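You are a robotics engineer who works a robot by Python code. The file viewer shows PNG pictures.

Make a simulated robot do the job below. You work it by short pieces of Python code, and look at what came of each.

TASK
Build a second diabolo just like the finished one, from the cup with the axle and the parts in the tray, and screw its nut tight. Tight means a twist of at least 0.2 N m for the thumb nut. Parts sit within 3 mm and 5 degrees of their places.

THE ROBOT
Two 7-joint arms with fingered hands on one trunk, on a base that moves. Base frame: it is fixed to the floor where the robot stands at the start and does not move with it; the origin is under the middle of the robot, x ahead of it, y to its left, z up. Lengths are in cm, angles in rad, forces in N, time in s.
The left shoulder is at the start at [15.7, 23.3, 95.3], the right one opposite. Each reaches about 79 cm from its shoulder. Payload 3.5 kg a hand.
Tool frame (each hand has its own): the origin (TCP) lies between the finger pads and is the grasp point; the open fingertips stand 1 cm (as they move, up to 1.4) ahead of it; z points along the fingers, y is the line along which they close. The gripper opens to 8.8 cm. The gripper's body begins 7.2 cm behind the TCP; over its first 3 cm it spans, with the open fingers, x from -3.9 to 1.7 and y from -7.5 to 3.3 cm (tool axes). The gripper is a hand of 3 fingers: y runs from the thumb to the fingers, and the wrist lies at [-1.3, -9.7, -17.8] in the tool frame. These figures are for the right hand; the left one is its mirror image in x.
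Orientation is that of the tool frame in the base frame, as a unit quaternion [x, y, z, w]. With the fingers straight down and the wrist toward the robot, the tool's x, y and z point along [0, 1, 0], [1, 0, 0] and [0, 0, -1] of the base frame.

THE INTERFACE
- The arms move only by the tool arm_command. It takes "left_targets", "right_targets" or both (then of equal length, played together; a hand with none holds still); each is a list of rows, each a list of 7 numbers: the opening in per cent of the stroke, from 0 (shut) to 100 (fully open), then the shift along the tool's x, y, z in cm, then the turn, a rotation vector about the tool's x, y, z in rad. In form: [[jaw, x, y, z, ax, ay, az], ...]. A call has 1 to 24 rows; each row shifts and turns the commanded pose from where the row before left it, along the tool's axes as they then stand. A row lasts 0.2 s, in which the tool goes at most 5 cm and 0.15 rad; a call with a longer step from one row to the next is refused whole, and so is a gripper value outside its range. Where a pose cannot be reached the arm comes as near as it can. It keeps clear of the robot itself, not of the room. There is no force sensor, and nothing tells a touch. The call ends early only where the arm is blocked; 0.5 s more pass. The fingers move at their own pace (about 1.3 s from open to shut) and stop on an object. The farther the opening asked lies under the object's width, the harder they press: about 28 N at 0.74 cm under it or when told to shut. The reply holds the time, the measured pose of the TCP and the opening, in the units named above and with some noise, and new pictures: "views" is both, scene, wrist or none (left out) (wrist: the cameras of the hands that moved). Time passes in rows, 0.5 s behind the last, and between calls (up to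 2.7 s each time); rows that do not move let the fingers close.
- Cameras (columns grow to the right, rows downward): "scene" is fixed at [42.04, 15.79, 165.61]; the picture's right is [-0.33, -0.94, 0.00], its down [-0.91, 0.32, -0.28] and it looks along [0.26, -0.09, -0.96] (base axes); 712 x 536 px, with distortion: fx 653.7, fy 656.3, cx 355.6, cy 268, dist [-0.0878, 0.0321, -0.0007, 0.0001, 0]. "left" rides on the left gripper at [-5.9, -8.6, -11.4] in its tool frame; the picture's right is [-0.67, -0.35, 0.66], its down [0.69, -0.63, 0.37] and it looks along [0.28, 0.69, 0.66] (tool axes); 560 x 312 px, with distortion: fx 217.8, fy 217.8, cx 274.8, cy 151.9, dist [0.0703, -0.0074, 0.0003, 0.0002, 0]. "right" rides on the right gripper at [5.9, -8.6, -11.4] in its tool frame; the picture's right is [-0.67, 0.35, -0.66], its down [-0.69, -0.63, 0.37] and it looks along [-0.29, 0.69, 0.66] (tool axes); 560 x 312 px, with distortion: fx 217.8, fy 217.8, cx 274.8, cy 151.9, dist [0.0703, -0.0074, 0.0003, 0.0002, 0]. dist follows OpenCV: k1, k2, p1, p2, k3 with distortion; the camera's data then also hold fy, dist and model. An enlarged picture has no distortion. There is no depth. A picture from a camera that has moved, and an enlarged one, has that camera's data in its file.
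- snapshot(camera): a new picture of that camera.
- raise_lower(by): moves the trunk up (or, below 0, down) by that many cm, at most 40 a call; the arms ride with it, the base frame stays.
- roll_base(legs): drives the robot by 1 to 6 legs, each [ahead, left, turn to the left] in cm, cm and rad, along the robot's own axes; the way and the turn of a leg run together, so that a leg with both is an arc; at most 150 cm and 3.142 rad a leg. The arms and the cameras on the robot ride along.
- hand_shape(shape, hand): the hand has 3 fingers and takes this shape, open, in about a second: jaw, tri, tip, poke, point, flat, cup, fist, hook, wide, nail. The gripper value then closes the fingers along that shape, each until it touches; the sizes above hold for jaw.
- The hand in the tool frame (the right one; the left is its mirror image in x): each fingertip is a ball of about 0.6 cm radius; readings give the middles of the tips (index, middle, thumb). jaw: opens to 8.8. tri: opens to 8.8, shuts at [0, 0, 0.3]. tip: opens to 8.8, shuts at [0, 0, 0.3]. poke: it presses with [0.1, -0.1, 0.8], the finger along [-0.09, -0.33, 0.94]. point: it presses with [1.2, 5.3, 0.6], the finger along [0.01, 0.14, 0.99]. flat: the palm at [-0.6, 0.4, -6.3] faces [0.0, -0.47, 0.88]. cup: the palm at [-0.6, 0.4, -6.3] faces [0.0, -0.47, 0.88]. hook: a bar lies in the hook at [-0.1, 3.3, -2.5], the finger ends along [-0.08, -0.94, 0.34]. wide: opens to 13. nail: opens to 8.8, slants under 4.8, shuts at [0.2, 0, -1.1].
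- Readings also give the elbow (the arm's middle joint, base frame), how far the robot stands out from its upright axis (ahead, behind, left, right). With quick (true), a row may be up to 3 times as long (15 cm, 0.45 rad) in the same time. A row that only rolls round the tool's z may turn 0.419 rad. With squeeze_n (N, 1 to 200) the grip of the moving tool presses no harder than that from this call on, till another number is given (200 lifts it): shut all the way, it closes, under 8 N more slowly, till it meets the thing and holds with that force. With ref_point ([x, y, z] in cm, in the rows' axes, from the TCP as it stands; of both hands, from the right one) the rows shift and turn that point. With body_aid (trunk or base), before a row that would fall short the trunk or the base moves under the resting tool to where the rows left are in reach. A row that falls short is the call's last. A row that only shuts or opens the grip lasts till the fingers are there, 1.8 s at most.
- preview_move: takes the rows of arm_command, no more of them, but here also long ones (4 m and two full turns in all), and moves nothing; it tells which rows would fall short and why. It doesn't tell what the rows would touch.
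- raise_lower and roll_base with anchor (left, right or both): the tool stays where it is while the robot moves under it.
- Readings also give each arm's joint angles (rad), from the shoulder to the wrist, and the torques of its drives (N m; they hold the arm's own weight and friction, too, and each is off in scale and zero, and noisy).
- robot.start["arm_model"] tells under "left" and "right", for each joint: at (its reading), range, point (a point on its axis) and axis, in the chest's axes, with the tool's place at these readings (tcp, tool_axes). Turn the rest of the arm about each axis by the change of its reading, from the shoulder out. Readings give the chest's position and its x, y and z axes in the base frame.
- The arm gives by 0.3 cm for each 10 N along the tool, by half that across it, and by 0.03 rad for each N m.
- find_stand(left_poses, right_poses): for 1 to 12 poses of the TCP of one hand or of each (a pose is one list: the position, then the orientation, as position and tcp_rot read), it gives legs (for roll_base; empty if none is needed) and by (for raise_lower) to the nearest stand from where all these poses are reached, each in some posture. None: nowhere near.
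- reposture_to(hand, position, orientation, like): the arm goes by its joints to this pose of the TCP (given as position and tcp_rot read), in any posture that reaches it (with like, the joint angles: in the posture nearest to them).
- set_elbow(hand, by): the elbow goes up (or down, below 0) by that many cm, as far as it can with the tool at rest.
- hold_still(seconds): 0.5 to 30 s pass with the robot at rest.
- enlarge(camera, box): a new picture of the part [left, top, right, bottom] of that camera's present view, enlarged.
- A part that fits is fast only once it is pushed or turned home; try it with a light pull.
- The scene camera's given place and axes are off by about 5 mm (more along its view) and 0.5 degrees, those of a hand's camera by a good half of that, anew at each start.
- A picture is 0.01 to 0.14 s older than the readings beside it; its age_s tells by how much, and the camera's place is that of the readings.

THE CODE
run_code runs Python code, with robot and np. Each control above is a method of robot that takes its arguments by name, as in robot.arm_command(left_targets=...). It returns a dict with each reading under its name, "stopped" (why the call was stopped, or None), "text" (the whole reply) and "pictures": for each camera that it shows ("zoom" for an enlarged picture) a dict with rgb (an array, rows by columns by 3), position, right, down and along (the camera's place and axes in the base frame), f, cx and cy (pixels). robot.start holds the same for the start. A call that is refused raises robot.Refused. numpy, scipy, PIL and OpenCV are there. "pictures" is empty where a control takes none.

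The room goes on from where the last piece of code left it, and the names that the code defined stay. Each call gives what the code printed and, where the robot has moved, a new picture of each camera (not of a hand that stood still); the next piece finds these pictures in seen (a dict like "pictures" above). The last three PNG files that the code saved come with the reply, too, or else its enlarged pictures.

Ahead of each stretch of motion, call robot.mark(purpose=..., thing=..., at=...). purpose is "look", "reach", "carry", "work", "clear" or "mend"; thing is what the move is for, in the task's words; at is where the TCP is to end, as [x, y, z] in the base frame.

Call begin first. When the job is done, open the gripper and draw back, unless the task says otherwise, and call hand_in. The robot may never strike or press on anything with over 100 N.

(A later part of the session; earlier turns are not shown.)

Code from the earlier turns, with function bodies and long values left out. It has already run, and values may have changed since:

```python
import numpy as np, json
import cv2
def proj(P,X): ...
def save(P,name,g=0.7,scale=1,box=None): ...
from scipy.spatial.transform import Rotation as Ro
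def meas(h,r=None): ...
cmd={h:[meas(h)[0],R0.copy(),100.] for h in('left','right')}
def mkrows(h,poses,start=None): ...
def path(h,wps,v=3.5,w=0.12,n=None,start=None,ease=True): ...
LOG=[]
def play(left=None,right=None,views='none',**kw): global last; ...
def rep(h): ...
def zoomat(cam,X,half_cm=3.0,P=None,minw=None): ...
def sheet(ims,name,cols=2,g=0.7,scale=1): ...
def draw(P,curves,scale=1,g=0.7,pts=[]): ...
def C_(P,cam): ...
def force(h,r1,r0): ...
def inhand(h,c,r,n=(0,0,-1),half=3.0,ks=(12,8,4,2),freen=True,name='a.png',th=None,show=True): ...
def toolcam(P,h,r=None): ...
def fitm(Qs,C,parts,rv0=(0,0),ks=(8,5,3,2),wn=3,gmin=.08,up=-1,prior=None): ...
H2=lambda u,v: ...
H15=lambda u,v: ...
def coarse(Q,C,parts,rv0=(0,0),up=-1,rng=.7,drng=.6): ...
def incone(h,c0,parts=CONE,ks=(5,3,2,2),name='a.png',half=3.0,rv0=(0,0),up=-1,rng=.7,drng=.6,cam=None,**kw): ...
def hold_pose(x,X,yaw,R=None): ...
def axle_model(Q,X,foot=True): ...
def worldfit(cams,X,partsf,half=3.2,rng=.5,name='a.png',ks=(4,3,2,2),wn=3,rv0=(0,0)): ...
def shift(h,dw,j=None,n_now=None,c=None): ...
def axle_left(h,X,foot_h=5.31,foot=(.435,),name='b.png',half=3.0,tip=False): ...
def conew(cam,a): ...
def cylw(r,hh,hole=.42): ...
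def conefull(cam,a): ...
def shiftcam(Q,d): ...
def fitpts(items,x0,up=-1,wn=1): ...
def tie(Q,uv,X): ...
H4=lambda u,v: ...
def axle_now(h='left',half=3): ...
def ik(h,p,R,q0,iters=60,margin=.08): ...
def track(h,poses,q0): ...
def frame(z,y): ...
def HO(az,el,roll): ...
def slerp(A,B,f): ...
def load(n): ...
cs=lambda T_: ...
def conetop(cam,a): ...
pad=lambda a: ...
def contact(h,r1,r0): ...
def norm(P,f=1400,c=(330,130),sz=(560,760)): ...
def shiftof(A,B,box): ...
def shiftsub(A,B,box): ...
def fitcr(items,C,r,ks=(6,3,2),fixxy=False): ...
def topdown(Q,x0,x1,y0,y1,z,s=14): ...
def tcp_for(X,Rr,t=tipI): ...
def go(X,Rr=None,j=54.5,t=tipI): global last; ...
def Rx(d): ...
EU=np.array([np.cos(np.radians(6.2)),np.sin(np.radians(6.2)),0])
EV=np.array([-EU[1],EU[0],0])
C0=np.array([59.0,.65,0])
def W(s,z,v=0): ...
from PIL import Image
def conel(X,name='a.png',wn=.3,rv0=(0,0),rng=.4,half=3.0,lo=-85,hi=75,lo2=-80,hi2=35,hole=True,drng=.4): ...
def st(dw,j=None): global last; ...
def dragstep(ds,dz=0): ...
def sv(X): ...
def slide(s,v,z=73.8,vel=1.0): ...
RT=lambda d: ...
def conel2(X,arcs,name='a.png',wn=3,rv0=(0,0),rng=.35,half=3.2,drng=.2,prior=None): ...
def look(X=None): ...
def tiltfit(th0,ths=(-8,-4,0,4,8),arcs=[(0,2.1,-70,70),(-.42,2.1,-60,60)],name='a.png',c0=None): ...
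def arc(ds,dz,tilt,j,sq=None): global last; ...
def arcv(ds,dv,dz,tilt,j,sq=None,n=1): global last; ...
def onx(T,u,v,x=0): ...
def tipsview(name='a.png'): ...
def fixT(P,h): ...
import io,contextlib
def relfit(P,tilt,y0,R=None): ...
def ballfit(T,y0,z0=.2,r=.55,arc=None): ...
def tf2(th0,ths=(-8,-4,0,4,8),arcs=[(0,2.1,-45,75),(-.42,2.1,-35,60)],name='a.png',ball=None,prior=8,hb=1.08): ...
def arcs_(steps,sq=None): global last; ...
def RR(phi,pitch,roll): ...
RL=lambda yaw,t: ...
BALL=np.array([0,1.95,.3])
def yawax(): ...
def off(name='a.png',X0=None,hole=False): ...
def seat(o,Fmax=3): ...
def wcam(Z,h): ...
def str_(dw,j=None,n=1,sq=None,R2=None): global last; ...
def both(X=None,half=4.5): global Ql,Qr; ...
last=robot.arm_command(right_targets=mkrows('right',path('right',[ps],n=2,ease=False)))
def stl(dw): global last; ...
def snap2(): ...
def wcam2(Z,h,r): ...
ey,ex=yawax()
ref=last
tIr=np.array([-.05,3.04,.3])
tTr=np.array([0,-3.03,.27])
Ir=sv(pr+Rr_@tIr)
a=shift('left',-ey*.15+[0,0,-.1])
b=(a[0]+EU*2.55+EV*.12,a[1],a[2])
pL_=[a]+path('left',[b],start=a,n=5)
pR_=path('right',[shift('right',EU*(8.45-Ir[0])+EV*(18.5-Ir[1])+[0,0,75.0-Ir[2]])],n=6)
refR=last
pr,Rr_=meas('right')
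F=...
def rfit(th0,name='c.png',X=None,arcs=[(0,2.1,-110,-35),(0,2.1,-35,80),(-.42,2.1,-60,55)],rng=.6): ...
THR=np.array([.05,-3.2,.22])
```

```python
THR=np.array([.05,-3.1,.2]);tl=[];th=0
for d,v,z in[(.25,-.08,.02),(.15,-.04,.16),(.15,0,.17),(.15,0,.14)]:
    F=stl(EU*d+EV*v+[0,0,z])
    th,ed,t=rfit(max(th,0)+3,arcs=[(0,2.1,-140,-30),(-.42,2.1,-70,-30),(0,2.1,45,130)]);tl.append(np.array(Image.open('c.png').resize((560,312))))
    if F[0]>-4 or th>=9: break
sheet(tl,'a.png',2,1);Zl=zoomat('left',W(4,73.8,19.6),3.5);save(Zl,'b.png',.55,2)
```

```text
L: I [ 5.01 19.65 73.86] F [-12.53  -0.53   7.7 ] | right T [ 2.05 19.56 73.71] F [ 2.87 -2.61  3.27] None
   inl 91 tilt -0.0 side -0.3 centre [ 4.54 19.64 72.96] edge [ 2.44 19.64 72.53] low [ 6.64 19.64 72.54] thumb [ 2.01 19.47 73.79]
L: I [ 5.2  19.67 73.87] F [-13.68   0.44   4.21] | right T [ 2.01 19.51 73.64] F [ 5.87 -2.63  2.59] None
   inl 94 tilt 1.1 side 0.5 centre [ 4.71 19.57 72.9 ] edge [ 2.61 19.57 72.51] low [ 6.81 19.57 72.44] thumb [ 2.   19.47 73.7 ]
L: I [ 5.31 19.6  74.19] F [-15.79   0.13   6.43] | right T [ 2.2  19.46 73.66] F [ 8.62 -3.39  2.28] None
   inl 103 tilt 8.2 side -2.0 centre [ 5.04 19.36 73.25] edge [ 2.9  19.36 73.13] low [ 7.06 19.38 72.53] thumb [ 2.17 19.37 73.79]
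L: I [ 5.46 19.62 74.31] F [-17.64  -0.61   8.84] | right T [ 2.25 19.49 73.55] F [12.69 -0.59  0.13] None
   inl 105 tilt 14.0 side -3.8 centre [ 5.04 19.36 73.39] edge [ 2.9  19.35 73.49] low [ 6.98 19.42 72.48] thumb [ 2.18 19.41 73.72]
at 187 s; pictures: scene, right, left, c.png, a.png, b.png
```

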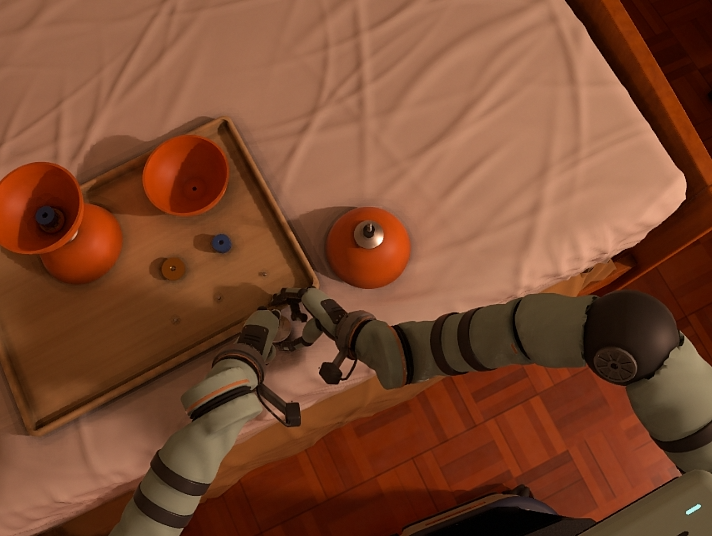

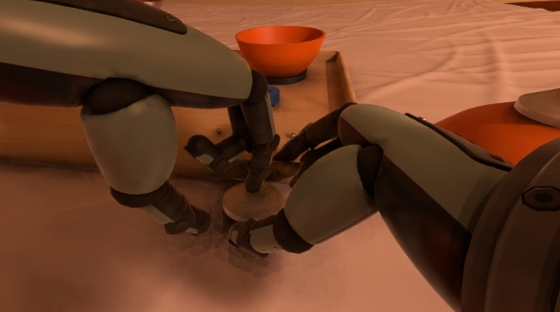

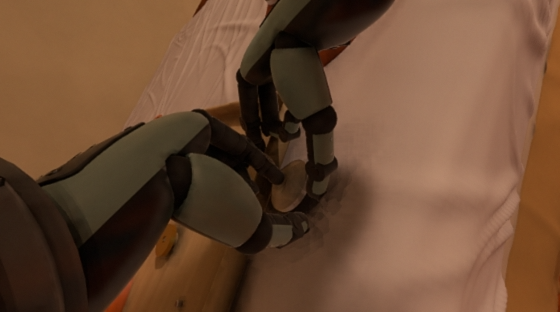

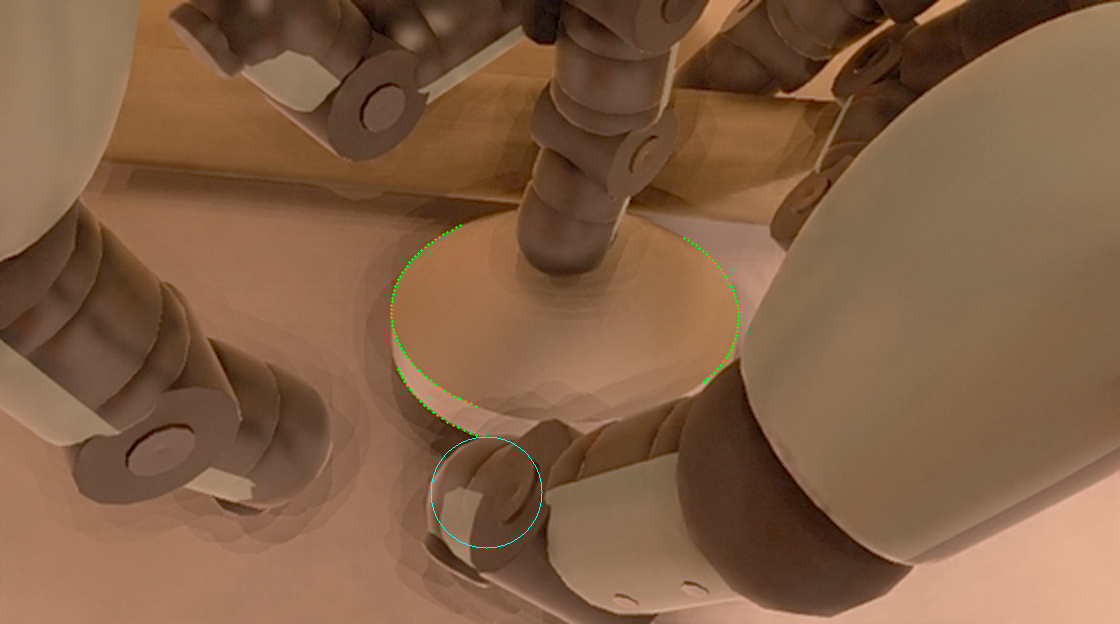

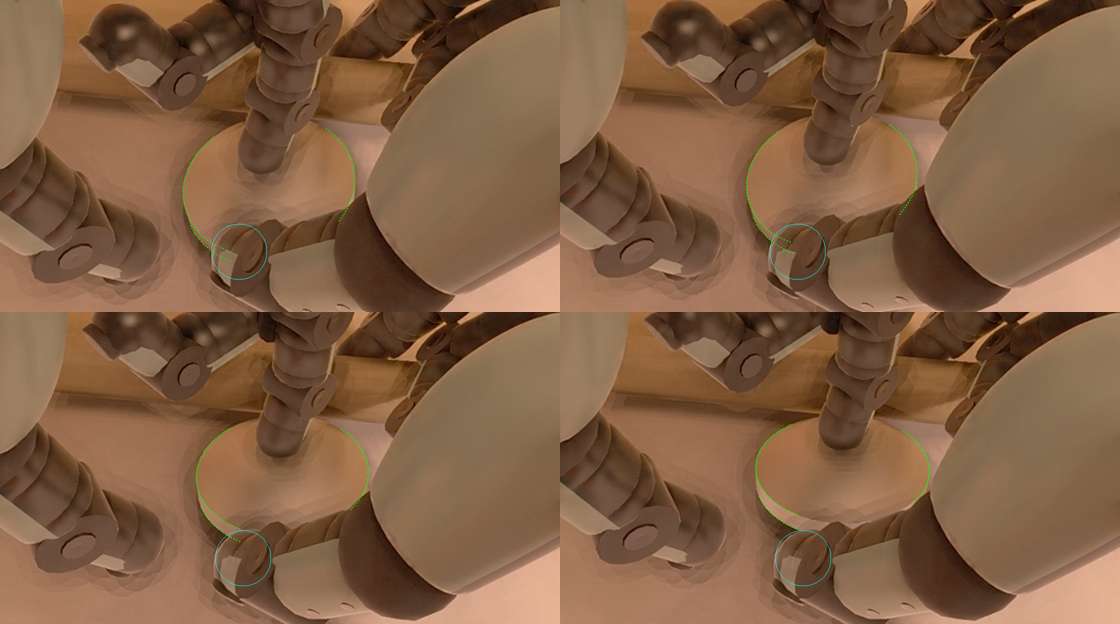

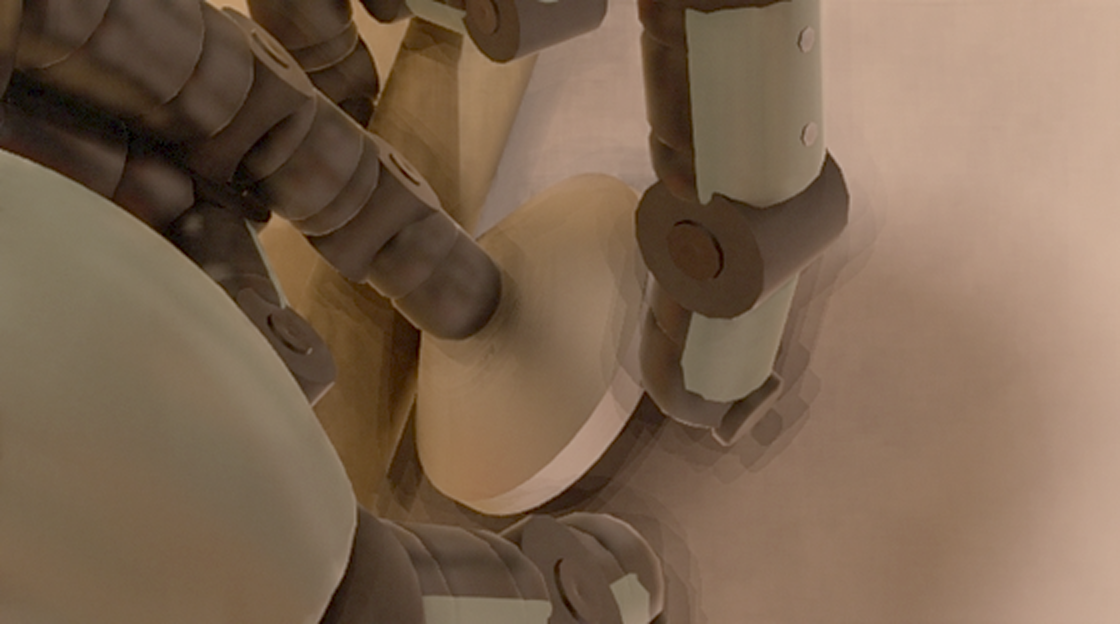

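```python
def two(ls,rs):
    global last
    pL=[];pR=[];cl=tuple(cmd['left']);cr=tuple(cmd['right'])
    for (a,b),(c,d) in zip(ls,rs):
        cl=(cl[0]+EU*a+[0,0,b],cl[1],cl[2]);cr=(cr[0]+EU*c+[0,0,d],cr[1],cr[2]);pL.append(cl);pR.append(cr)
    last=robot.arm_command(left_targets=mkrows('left',pL),right_targets=mkrows('right',pR));LOG.append(last);cmd['left']=list(cl);cmd['right']=list(cr)
    p,R=meas('left');pr,Rr_=meas('right')
    print('L',sv(p+R@BALL),'F',sv(force('left',last,ref)[0]+C0),'| R T',sv(pr+Rr_@tTr),last['right_fingertips'][2],'F',sv(force('right',last,refR)[0]+C0),last['stopped'])
two([(-.2,.04),(-.35,.11)],[(.36,-.04),(.3,0)])
ARC=[(0,2.1,-140,-30),(-.42,2.1,-70,-30),(0,2.1,45,130)]
th,ed,t=rfit(14,arcs=ARC);Zl=zoomat('left',W(4,73.8,19.6),3.5);save(Zl,'b.png',.55,2)
```

```text
L [ 5.21 19.71 74.01] F [-3.1  -1.35 -1.46] | R T [ 2.86 19.51 73.53] [-0.06, -2.96, 0.27] F [ 7.37 -1.    2.39] None
   inl 64 tilt -3.6 side 1.3 centre [ 5.02 19.25 72.21] edge [ 2.95 19.24 71.66] low [ 7.14 19.25 71.92] thumb [ 2.73 19.49 73.66]
at 189 s; pictures: scene, right, c.png, b.png
```

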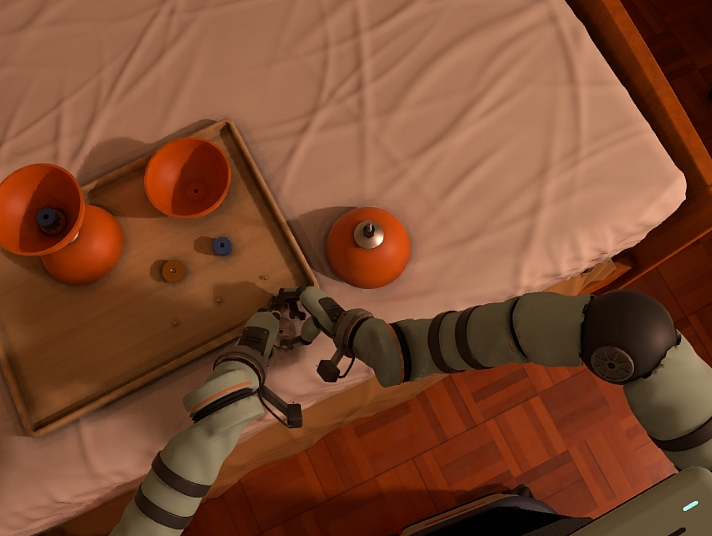

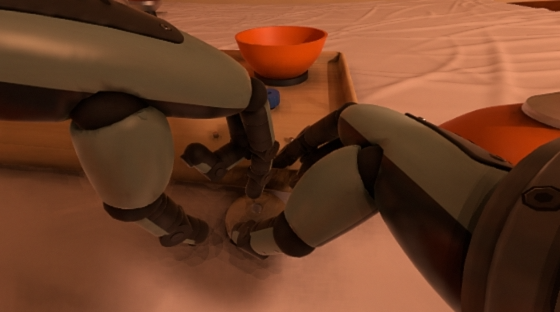

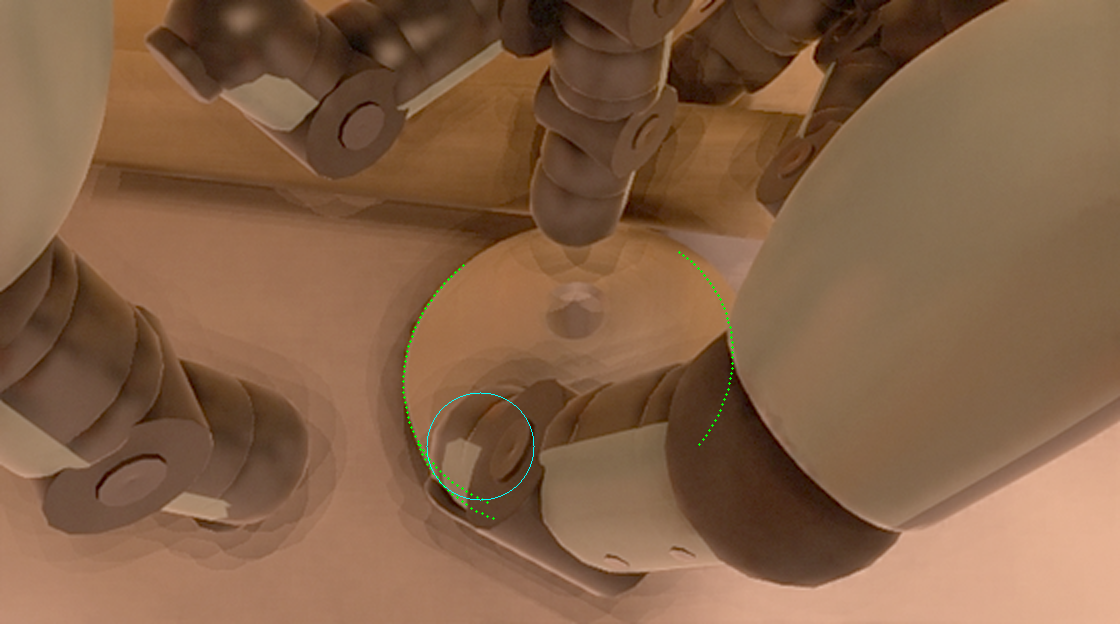

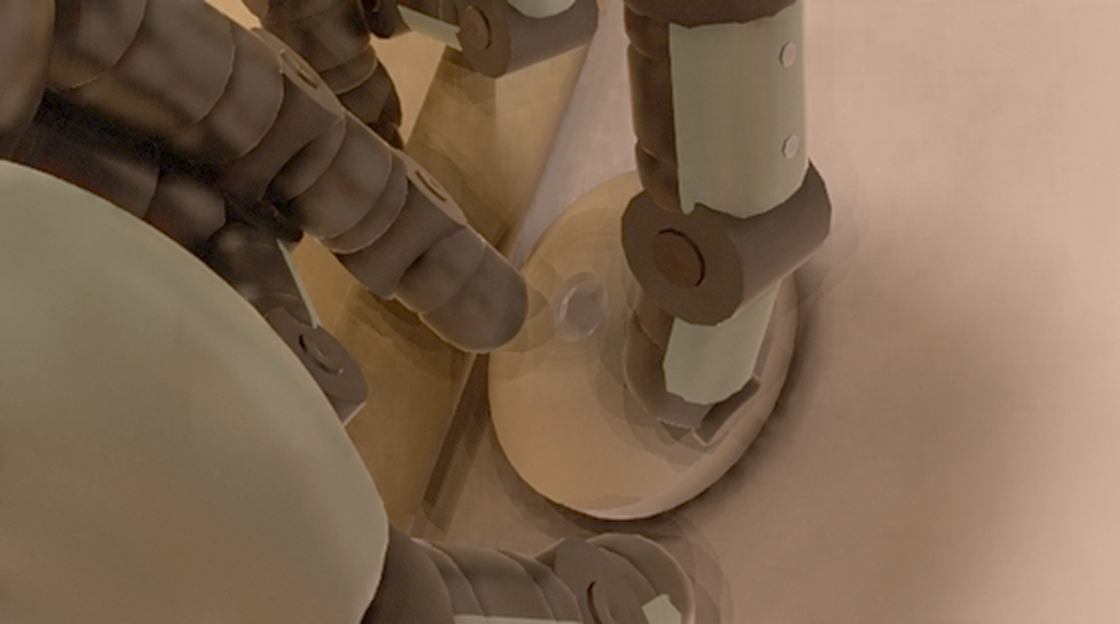

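```python
for r in LOG[-11:]:
    print(r.get('time'),'L gap',r['left_finger_gap'],r['left_fingertips'][0],r['left_fingertips'][2],'R gap',r['right_finger_gap'],r['right_fingertips'][0],r['right_fingertips'][2])
print(last['text'])
both(W(5,73.5,19),5)
```

```text
180.2 L gap 2.78 [0.05, 1.92, 0.27] [-0.05, -2.04, 0.18] R gap 4.97 [-0.1, 3.04, 0.3] [0.01, -3.03, 0.24]
181.0 L gap 2.81 [0.05, 1.92, 0.27] [-0.05, -2.04, 0.18] R gap 4.97 [-0.1, 3.04, 0.3] [0.01, -3.03, 0.24]
181.7 L gap 2.77 [0.05, 1.92, 0.27] [-0.05, -2.04, 0.18] R gap 5.07 [0.01, 3.09, 0.41] [0.01, -3.03, 0.24]
182.4 L gap 2.66 [-0.02, 1.99, 0.42] [-0.05, -2.04, 0.18] R gap 4.97 [-0.12, 3.01, 0.34] [0.01, -3.03, 0.24]
183.1 L gap 2.83 [-0.08, 1.71, 0.27] [-0.05, -2.04, 0.18] R gap 4.81 [0.05, 3.06, 0.28] [0.0, -3.0, 0.22]
183.8 L gap 2.79 [0.01, 1.7, 0.19] [0.0, -2.13, 0.24] R gap 4.78 [0.05, 3.06, 0.28] [-0.02, -3.11, 0.19]
184.5 L gap 2.46 [-0.07, 1.43, 0.25] [0.06, -2.01, 0.16] R gap 4.91 [-0.04, 3.11, 0.35] [-0.02, -3.11, 0.19]
185.2 L gap 2.7 [0.06, 1.58, 0.37] [0.06, -2.01, 0.16] R gap 5.23 [-0.02, 3.23, 0.46] [0.06, -3.11, 0.28]
185.9 L gap 2.72 [-0.09, 1.73, 0.32] [0.06, -2.01, 0.16] R gap 5.26 [-0.04, 3.36, 0.3] [0.06, -3.11, 0.28]
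186.7 L gap 2.8 [0.04, 1.76, 0.28] [-0.02, -2.09, 0.22] R gap 5.13 [-0.04, 3.36, 0.3] [0.06, -3.11, 0.28]
187.6 L gap 4.13 [0.12, 3.11, 0.28] [-0.02, -2.09, 0.22] R gap 4.2 [0.06, 2.29, 0.28] [-0.06, -2.96, 0.27]
time: 187.6
left_position: [60.33, 21.76, 74.17]
left_tcp_rot: [0.861, 0.508, 0.017, 0.03]
left_finger_gap: 4.13
left_shape: tip
left_fingertips: [[0.12, 3.11, 0.28], [0.72, -0.28, -3.97], [-0.02, -2.09, 0.22]]
left_joint angles: [1.068, 1.253, -0.557, 2.005, 1.447, -1.257, 0.791]
left_joint torques: [9.98, 8.52, 6.56, -0.72, -0.7, 0.11, 0.09]
left_elbow: [31.13, 48.29, 87.61]
right_position: [62.74, 19.98, 73.88]
right_tcp_rot: [0.66, 0.637, 0.306, -0.255]
right_finger_gap: 4.2
right_shape: tip
right_fingertips: [[0.06, 2.29, 0.28], [-0.73, -0.29, -4.0], [-0.06, -2.96, 0.27]]
right_joint angles: [2.403, 0.211, -2.246, 1.443, 0.464, -0.6, -2.772]
right_joint torques: [12.87, 2.35, 4.36, -0.04, -0.15, 0.7, -0.03]
right_elbow: [42.39, -12.17, 104.97]
left joints allow a turn about the tool's z of: [2.094, -0.873]
right joints allow a turn about the tool's z of: [0.0, -2.094]
trunk travel left (down, up): [-5.5, 40.0]
robot x, y, heading: [0.02, -0.0, 0.003]
stands out: [66.9, 24.6, 55.8, 30.5]
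chest position: [9.74, 0.09, 95.46]
chest axes: [[0.9131, -0.0008, -0.4078], [0.0002, 1.0, -0.0014], [0.4078, 0.0012, 0.9131]]
at 189 s; pictures: b.png, a.png
```

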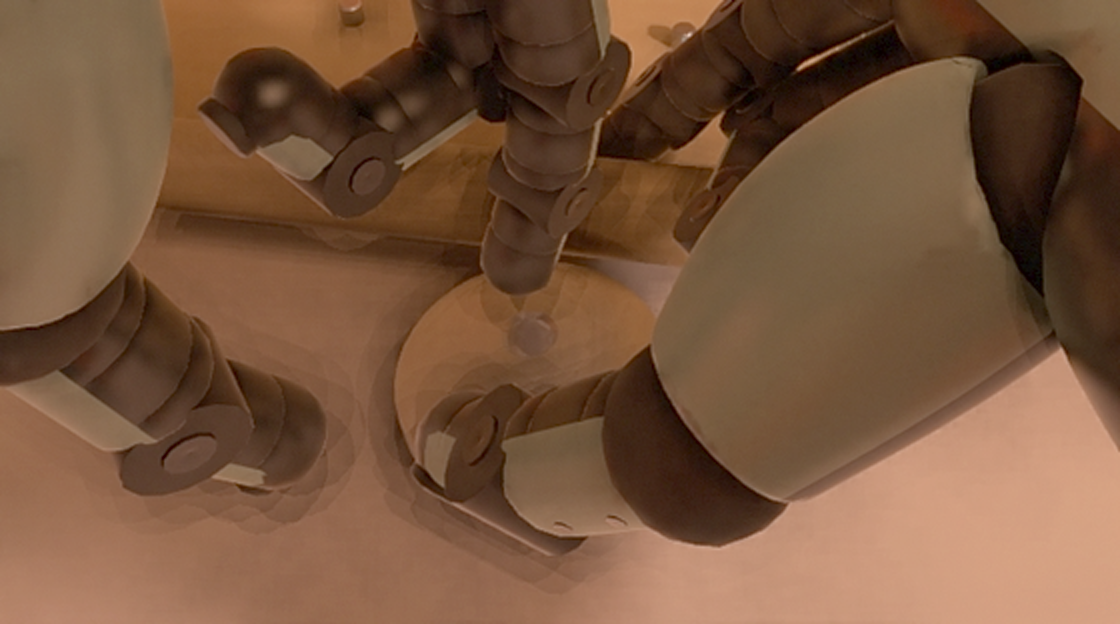

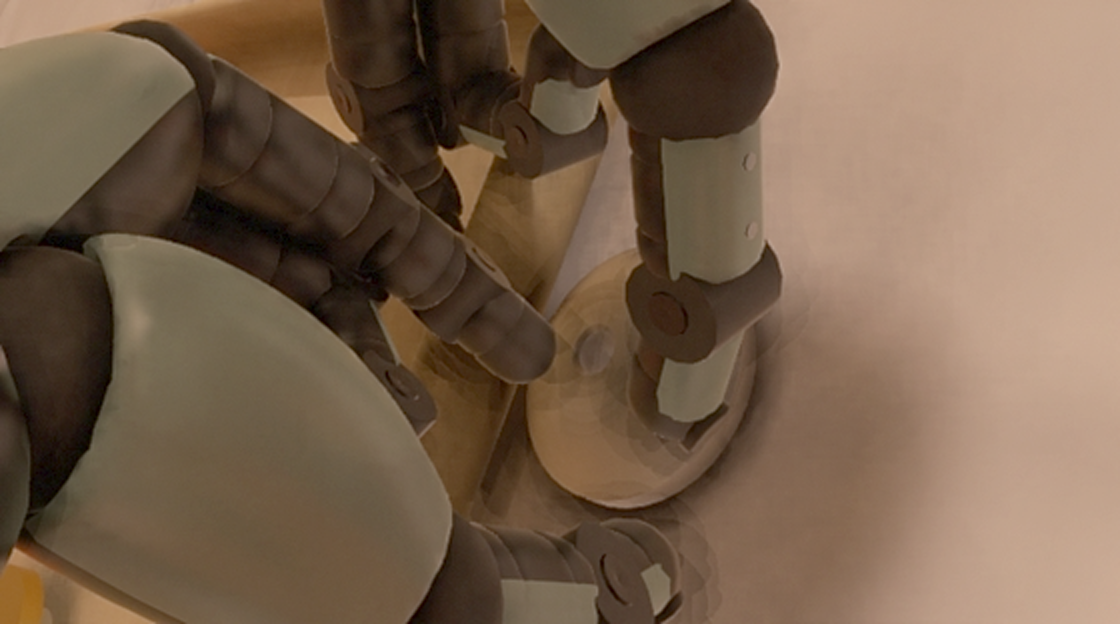

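```python
a=shift('right',[0,0,.35],58.5);b=(a[0]-EU*.95,a[1],a[2]);c=(b[0]-[0,0,.3],a[1],a[2])
p,R=meas('left');I=sv(p+R@BALL)
Zr=zoomat('right',W(4.3,73.5,19.3),3);Qr=wcam(Zr,'right')[0]
l1=shift('left',[0,0,.45]);l2=(l1[0]+EU*(4.15-I[0])+EV*(19.5-I[1]),l1[1],l1[2])
play(left=[l1,l2,l2],right=[a,b,c]);ref=last
tTr=np.array([0,-3.2,.27]);THR=np.array([.05,-3.28,.2])
pr,Rr_=meas('right');print(sv(pr+Rr_@np.array(last['right_fingertips'][0])),sv(pr+Rr_@tTr),sv(force('right',last,refR)[0]+C0))
def off(name='a.png',X0=None,hole=False,arcs=[(-110,-15)]):
    p,R=meas('left');Z=zoomat('left',p+R@np.array([0,1.5,1.0]),3.0);T=fixT(Z,'left');Rr=cmd['left'][1];ey,ex=yawax()
    Wc=dict(T);Wc.update(position=Rr@(T['position']-BALL),right=Rr@T['right'],down=Rr@T['down'],along=Rr@T['along'])
    X=ey*.15+[0,0,-1.2] if X0 is None else np.array(X0,float);d=Wc['position']-X;a=np.degrees(np.arctan2(d[1],d[0]))
    parts=[(0,0,2.1,a-125,a+5,1),(0,-.42,2.1,a-65,a+5,1),(0,0,2.1,a+105,a+140,1)]+([(0,.82,.41,0,360,1)] if hole else []);best=None
    for dz in (-.3,0,.3):
        s=io.StringIO()
        with contextlib.redirect_stdout(s):
            c=coarse(Wc,X+dz*d/np.linalg.norm(d),parts,up=1,rng=.5,drng=0);x,n,cv_=fitm([Wc],c,parts,ks=(4,3,2),up=1,wn=1000)
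        inl=int(s.getvalue().split('inl')[1].split('/')[0])
        if best is None or inl>best[0]: best=(inl,x,cv_)
    inl,x,cv_=best;h=x[:3]+[0,0,.82];o=np.array([-h@ey,-h@ex,-h[2]]);print('   ball-hole fwd,left,z',o,inl,'hole sv',sv(p+R@BALL+h));save(draw(Wc,cv_[0],2,.6),name,1);return o
o=off(X0=[0,0,-1.7],hole=True)
```

```text
left p [59.37 21.45 74.57] err [-0.06 -0.15 -0.05] rot err deg [-0.2   0.12  0.03] gap 3.0 
  tips [[-0.03, 1.96, 0.32], [0.72, -0.28, -3.97], [-0.05, -2.04, 0.28]] 
  q [1.063, 1.274, -0.553, 2.049, 1.445, -1.269, 0.834] elbow [30.86, 48.8, 88.11]
right p [61.57 19.97 73.92] err [ 0.03 -0.18  0.25] rot err deg [ 0.11 -0.01 -0.15] gap 5.19 
  tips [[0.04, 3.45, 0.3], [-0.84, -0.32, -3.98], [-0.05, -3.15, 0.2]] 
  q [2.41, 0.216, -2.236, 1.491, 0.469, -0.642, -2.751] elbow [42.19, -12.27, 105.29]
[ 8.09 18.61 73.92] [ 1.53 19.65 73.57] [ 0.72 -2.77  6.32]
   ball-hole fwd,left,z [-0.24  0.09  0.87] 157 hole sv [ 4.37 19.3  73.53]
at 190 s; pictures: scene, right, left, a.png
```

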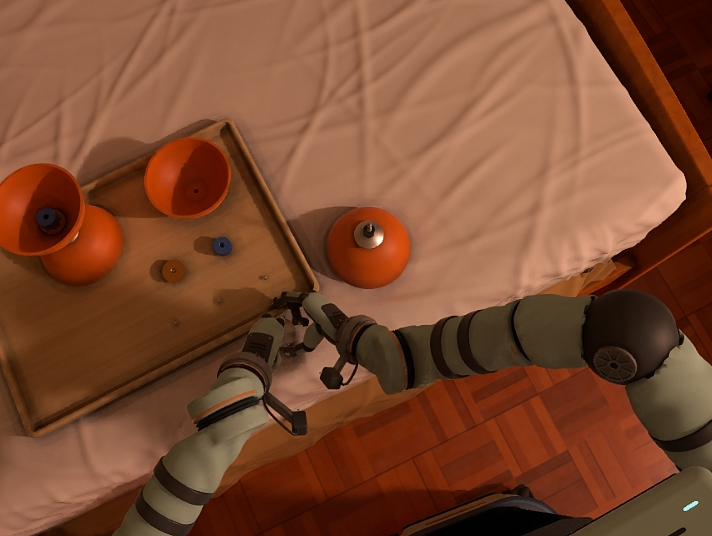

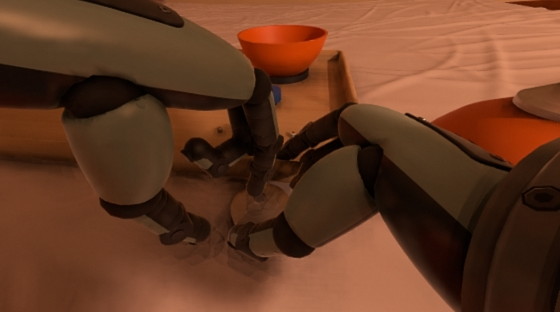

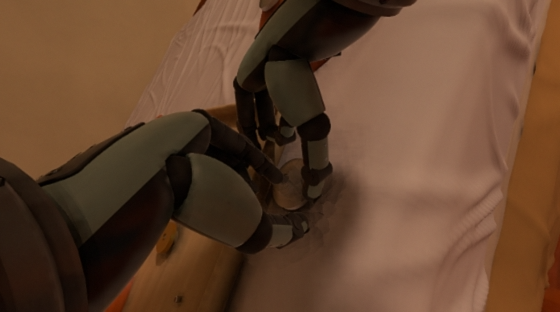

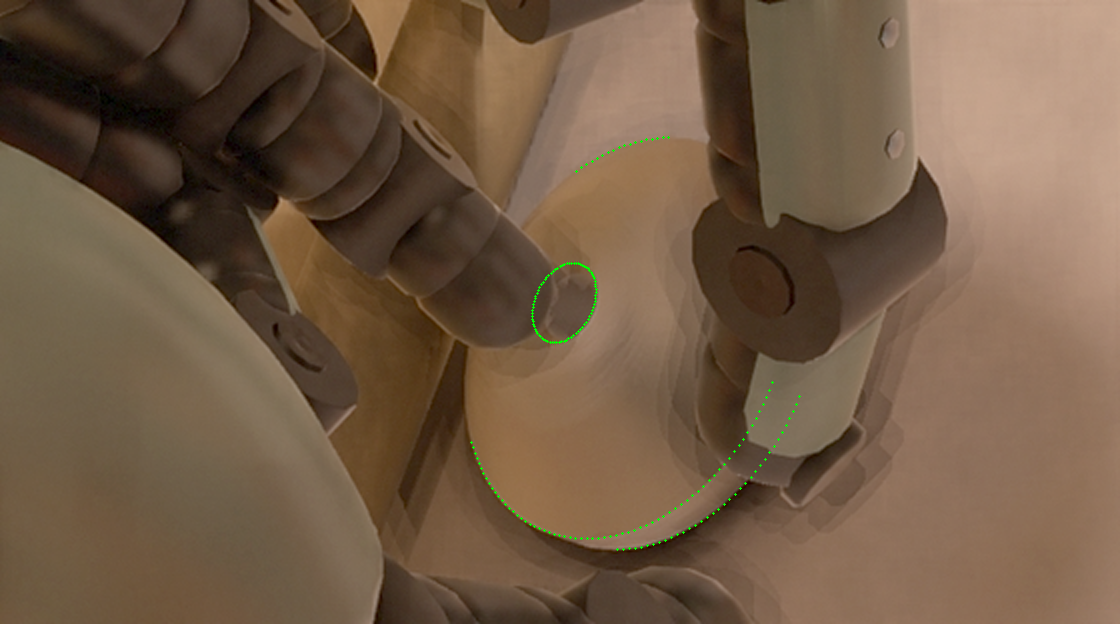

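```python
F=str_(EV*(-.35)+[0,0,.04])
o=off(X0=[0,0,-1.7],hole=True)
o,F=seat(o,4.5)
```

```text
R: I [ 7.9  18.53 73.82] T [ 1.48 19.6  73.67] 3.27 -3.24 F [3.46 0.79 4.35] | left F [ 1.01 -0.82 -1.43] None
   ball-hole fwd,left,z [-0.23  0.12  0.84] 150 hole sv [ 4.37 19.31 73.53]
I [61.08 20.44 74.32] sv 4.2 19.45 [-0.03  1.96  0.32] T sv 0.92 21.72 74.08 [-0.05 -2.04  0.28] F [ 0.14 -0.17  0.  ] None
   ball-hole fwd,left,z [-0.23 -0.07  0.64] 105 hole sv [ 4.44 19.41 73.7 ]
I [61.06 20.43 74.2 ] sv 4.18 19.44 [-0.03  1.96  0.32] T sv 0.9 21.71 73.96 [-0.05 -2.04  0.28] F [ 0.67 -0.69 -0.82] None
   ball-hole fwd,left,z [-0.23 -0.02  0.48] 98 hole sv [ 4.4  19.36 73.74]
I [60.95 20.47 73.91] sv 4.08 19.5 [-0.03  1.96  0.32] T sv 0.79 21.77 73.67 [-0.05 -2.04  0.28] F [ 1.86 -0.75  0.3 ] None
   ball-hole fwd,left,z [-0.23 -0.04  0.35] 98 hole sv [ 4.3  19.42 73.58]
I [61.1  20.42 73.9 ] sv 4.22 19.43 [-0.03  1.96  0.32] T sv 0.94 21.7 73.66 [-0.05 -2.04  0.28] F [-0.41 -0.42  2.65] None
   ball-hole fwd,left,z [-0.16 -0.04  0.26] 103 hole sv [ 4.39 19.4  73.66]
I [61.07 20.43 73.87] sv 4.19 19.44 [-0.03  1.96  0.32] T sv 0.91 21.71 73.61 [-0.05 -2.04  0.28] F [ 0.23 -0.26  5.41] None
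   ball-hole fwd,left,z [-0.2  -0.05  0.24] 102 hole sv [ 4.4  19.4  73.65]
at 194 s; pictures: scene, right, left, a.png
```

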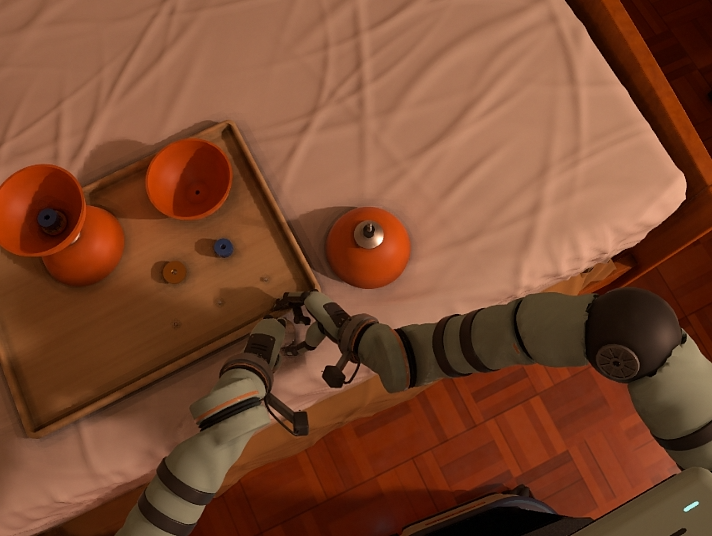

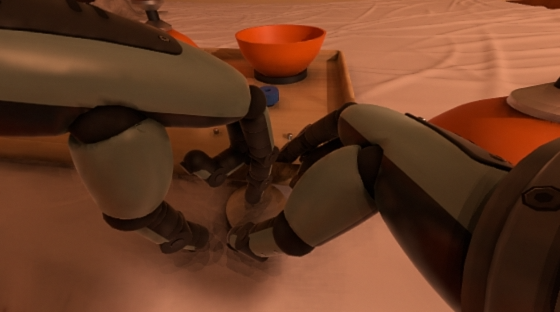

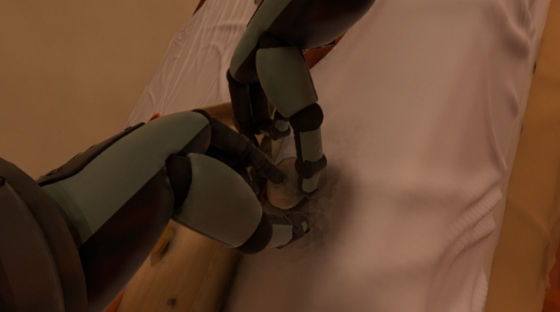

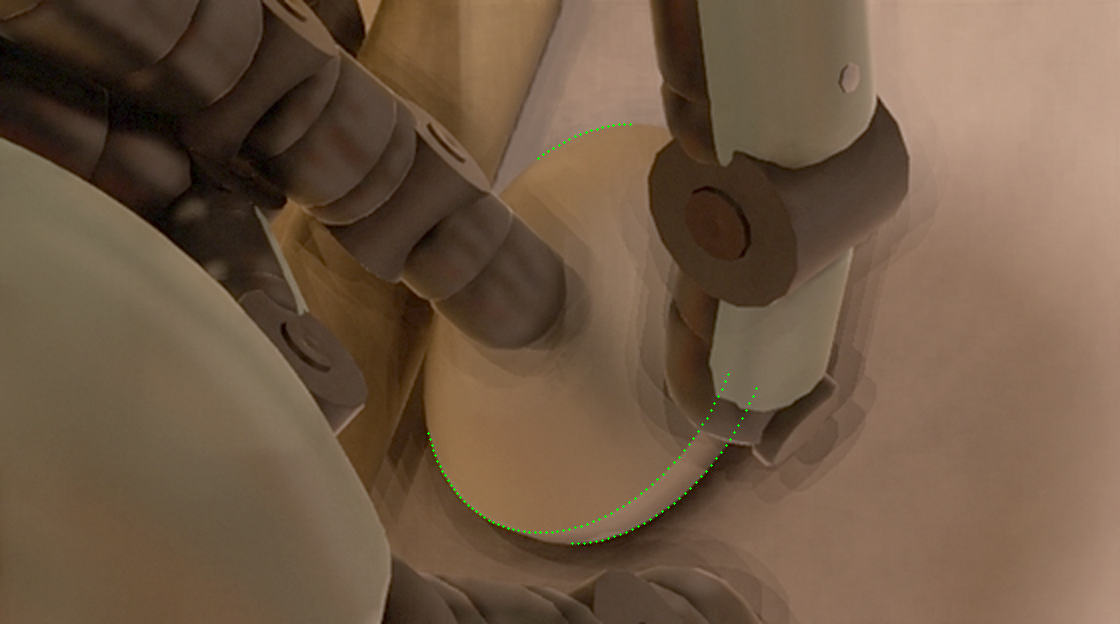

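```python
tl=[]
def shot(): tl.append(np.array(Image.open('c.png').resize((560,312))))
for d in (.35,.25,.2,.2):
    F=stl(EU*d+EV*(-.03)+[0,0,-.03 if d>.3 else 0])
    if F[0]<-8: break
th=0
for i in range(6):
    d=float(np.clip(.11+(11+F[0])*.04,0,.22))
    F=stl(EU*d+EV*float(np.clip(F[1]*.02,-.04,.04))+[0,0,.15])
    th,ed,t=rfit(max(th,0)+3,arcs=ARC);shot()
    if F[0]>-4 or th>=10.5: break
if F[0]<-4 and th>=10.5 and ed[2]>73.15:
    c=float(np.clip(ed[0]-t[0]-.55+.42,.4,1.3));j=cmd['right'][2]-c/.088;print('close by',c,'to',j)
    yr=cmd['right'][1][:,1]*[1,1,0]
    F=str_(yr*c/2,j,n=2);THR[1]+=c/2;tTr[1]+=c/2
    th,ed,t=rfit(th,arcs=ARC);shot()
    print(last['right_fingertips'],last['left_fingertips'])
sheet(tl[-4:],'a.png',2,1);Zl=zoomat('left',W(4,73.8,19.4),3.5);save(Zl,'b.png',.55,2)
```

```text
L: I [ 4.44 19.35 73.85] F [-3.04 -0.42  5.43] | right T [ 1.44 19.39 73.64] F [2.67 0.43 2.57] None
L: I [ 4.49 19.17 73.81] F [-6.13 -2.53  3.59] | right T [ 1.42 19.39 73.65] F [-2.09 -3.62  5.51] None
L: I [ 4.68 19.2  73.84] F [-7.58 -0.48  5.11] | right T [ 1.42 19.41 73.66] F [2.61 1.51 1.56] None
L: I [ 4.87 19.17 73.91] F [-8.61 -1.53  3.15] | right T [ 1.51 19.36 73.51] F [ 2.77 -1.98  3.29] None
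L: I [ 5.06 19.06 74.02] F [-10.88  -0.6    2.  ] | right T [ 1.69 19.26 73.56] F [ 5.28 -2.61  2.88] None
   inl 85 tilt 2.1 side -0.3 centre [ 4.96 18.68 73.01] edge [ 2.84 18.68 72.67] low [ 7.04 18.68 72.51] thumb [ 1.62 19.23 73.75]
L: I [ 5.19 18.93 74.12] F [-12.57  -1.62   2.87] | right T [ 1.62 19.3  73.64] F [ 7.4  -1.91  2.79] None
   inl 94 tilt 7.1 side -0.5 centre [ 4.96 18.77 73.12] edge [ 2.83 18.78 72.96] low [ 6.99 18.78 72.44] thumb [ 1.6  19.31 73.71]
L: I [ 5.23 18.88 74.23] F [-13.64  -1.7    4.88] | right T [ 1.67 19.27 73.68] F [10.77 -0.53  2.21] None
   inl 95 tilt 12.9 side -1.0 centre [ 5.08 18.67 73.24] edge [ 2.94 18.67 73.3 ] low [ 7.03 18.68 72.36] thumb [ 1.64 19.17 73.73]
close by 1.1668412601079734 to 45.240440226045756
R: I [ 8.79 18.23 73.91] T [ 3.89 18.91 73.86] 3.24 -1.7 F [ 8.45 -1.38  3.52] | left F [-3.16 -1.5   0.24] None
   inl 55 tilt 5.9 side -2.6 centre [ 5.64 19.13 72.01] edge [ 3.51 19.14 71.81] low [ 7.69 19.16 71.38] thumb [ 2.82 19.08 73.77]
[[-0.01, 3.24, 0.33], [-0.7, -0.32, -4.24], [0.05, -1.7, 0.08]] [[0.32, 3.53, 0.3], [0.72, -0.28, -3.97], [-0.01, -2.2, 0.2]]
at 201 s; pictures: scene, right, left, c.png, a.png, b.png
```

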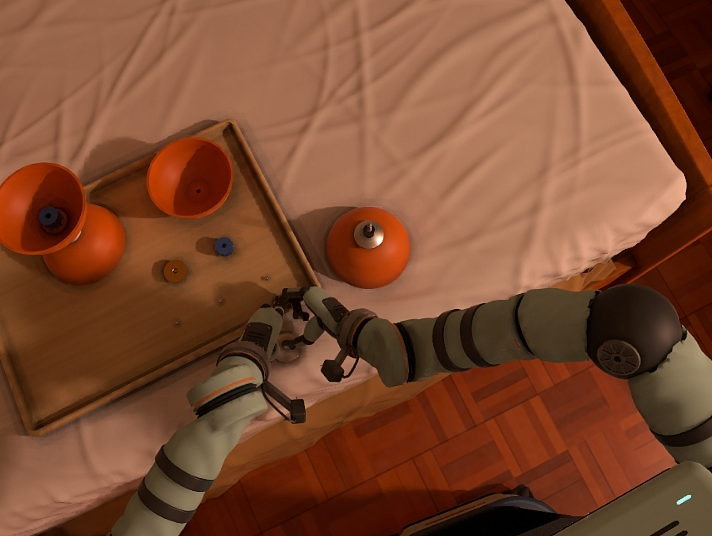

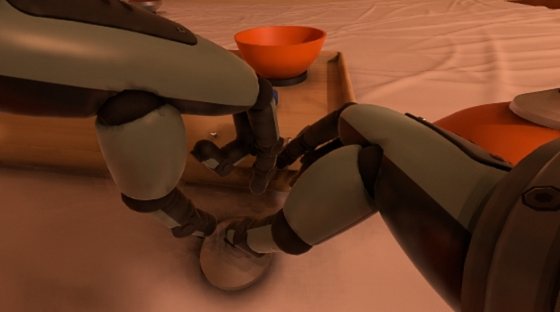

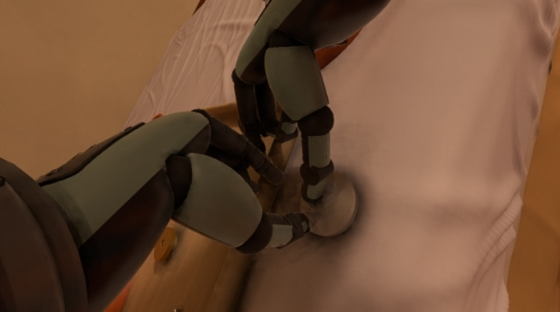

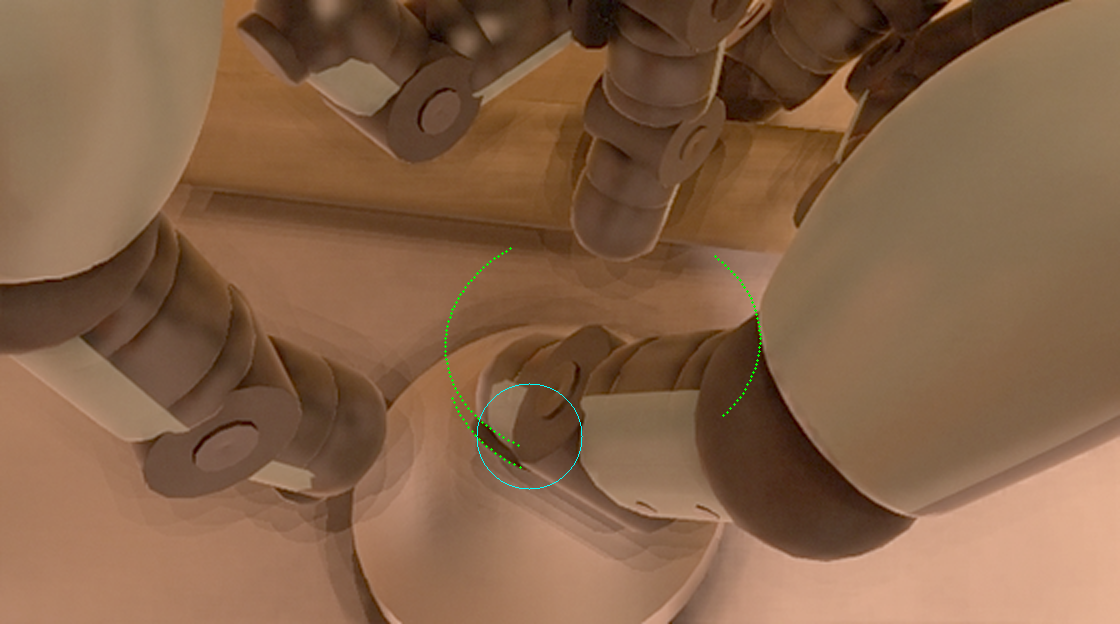

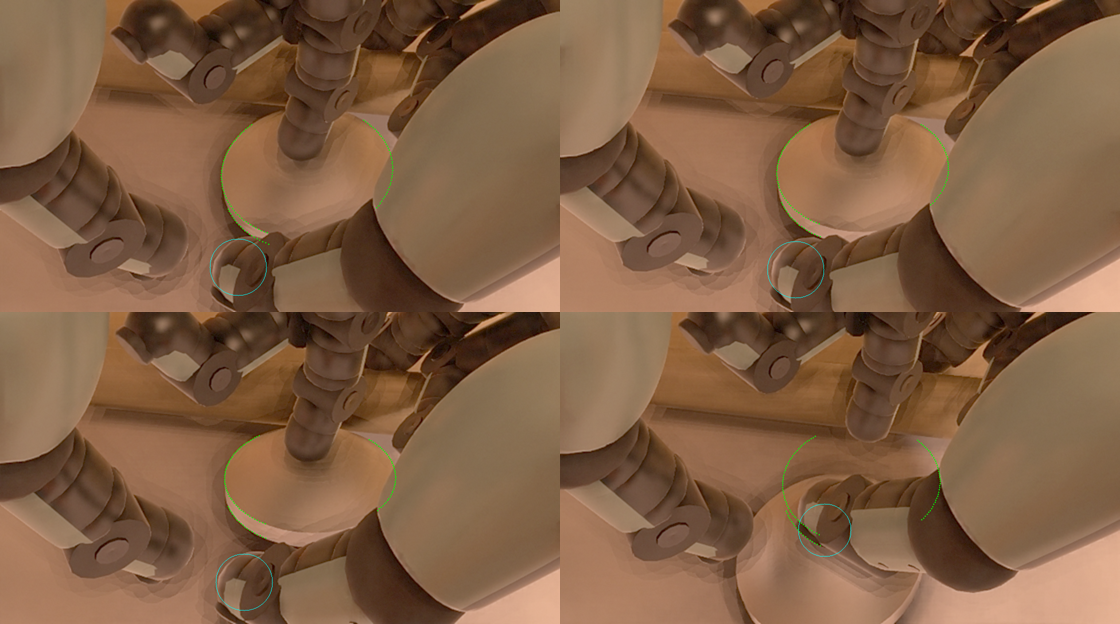

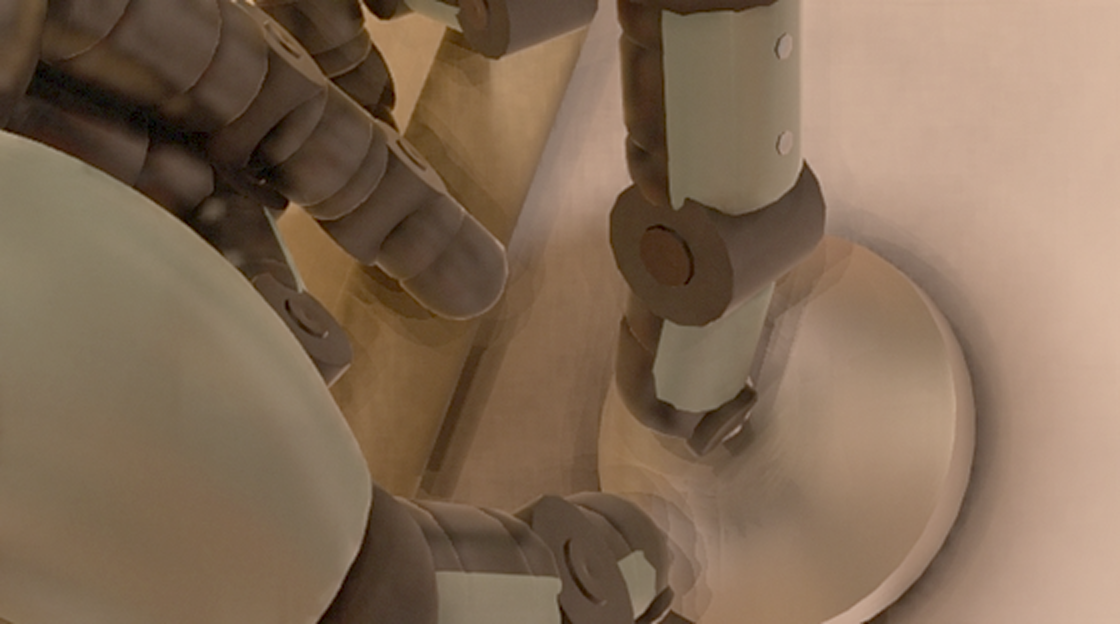

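```python
r1=shift('right',[0,0,1.0]);r2=(r1[0]+[0,0,1.2],r1[1],80)
l1=shift('left',-EU*.4+[0,0,1.0]);l2=(l1[0]+[0,0,1.5],l1[1],l1[2])
play(left=[l1,l2],right=[r1,r2])
Z=zoomat('scene',np.array([75,24.5,74.5]),4);save(Z,'c.png',.7,1.5);Qs=C_(Z,'scene')
Zr=zoomat('right',np.array([75.6,24.6,74.0]),2.5);save(Zr,'b.png',.6,2);Qr=wcam(Zr,'right')[0]
x,n=conel(W(2.9,72.8,19.0),hole=True,lo=-60,hi=75,lo2=-60,hi2=50,wn=1000,rng=.9,name='a.png')
```

```text
left p [60.42 21.2  76.76] err [ 0.02 -0.12  0.12] rot err deg [-0.04  0.08 -0.12] gap 2.86 
  tips [[0.01, 2.01, 0.23], [0.72, -0.28, -3.97], [0.02, -1.99, 0.18]] 
  q [1.152, 1.281, -0.555, 2.025, 1.524, -1.325, 0.845] elbow [32.01, 48.52, 88.79]
right p [61.98 19.66 75.96] err [-0.18 -0.11  0.05] rot err deg [ 0.19  0.06 -0.11] gap 7.36 
  tips [[-0.03, 4.15, 0.41], [-0.59, -0.33, -3.83], [-0.04, -4.3, 0.36]] 
  q [2.478, 0.258, -2.236, 1.522, 0.504, -0.6, -2.787] elbow [41.77, -13.15, 106.89]
centre [58.78 20.25 72.53] tilt deg about x,y [-0.  0.] res 0.66 inl 58 / 124 sd [0.02 0.   0.03] [0.03 0.03]
  s,v 1.900943072313955 19.505379822717824 tilt inward-up deg -0.0007934459961568643
at 202 s; pictures: scene, right, left, c.png, b.png, a.png
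```

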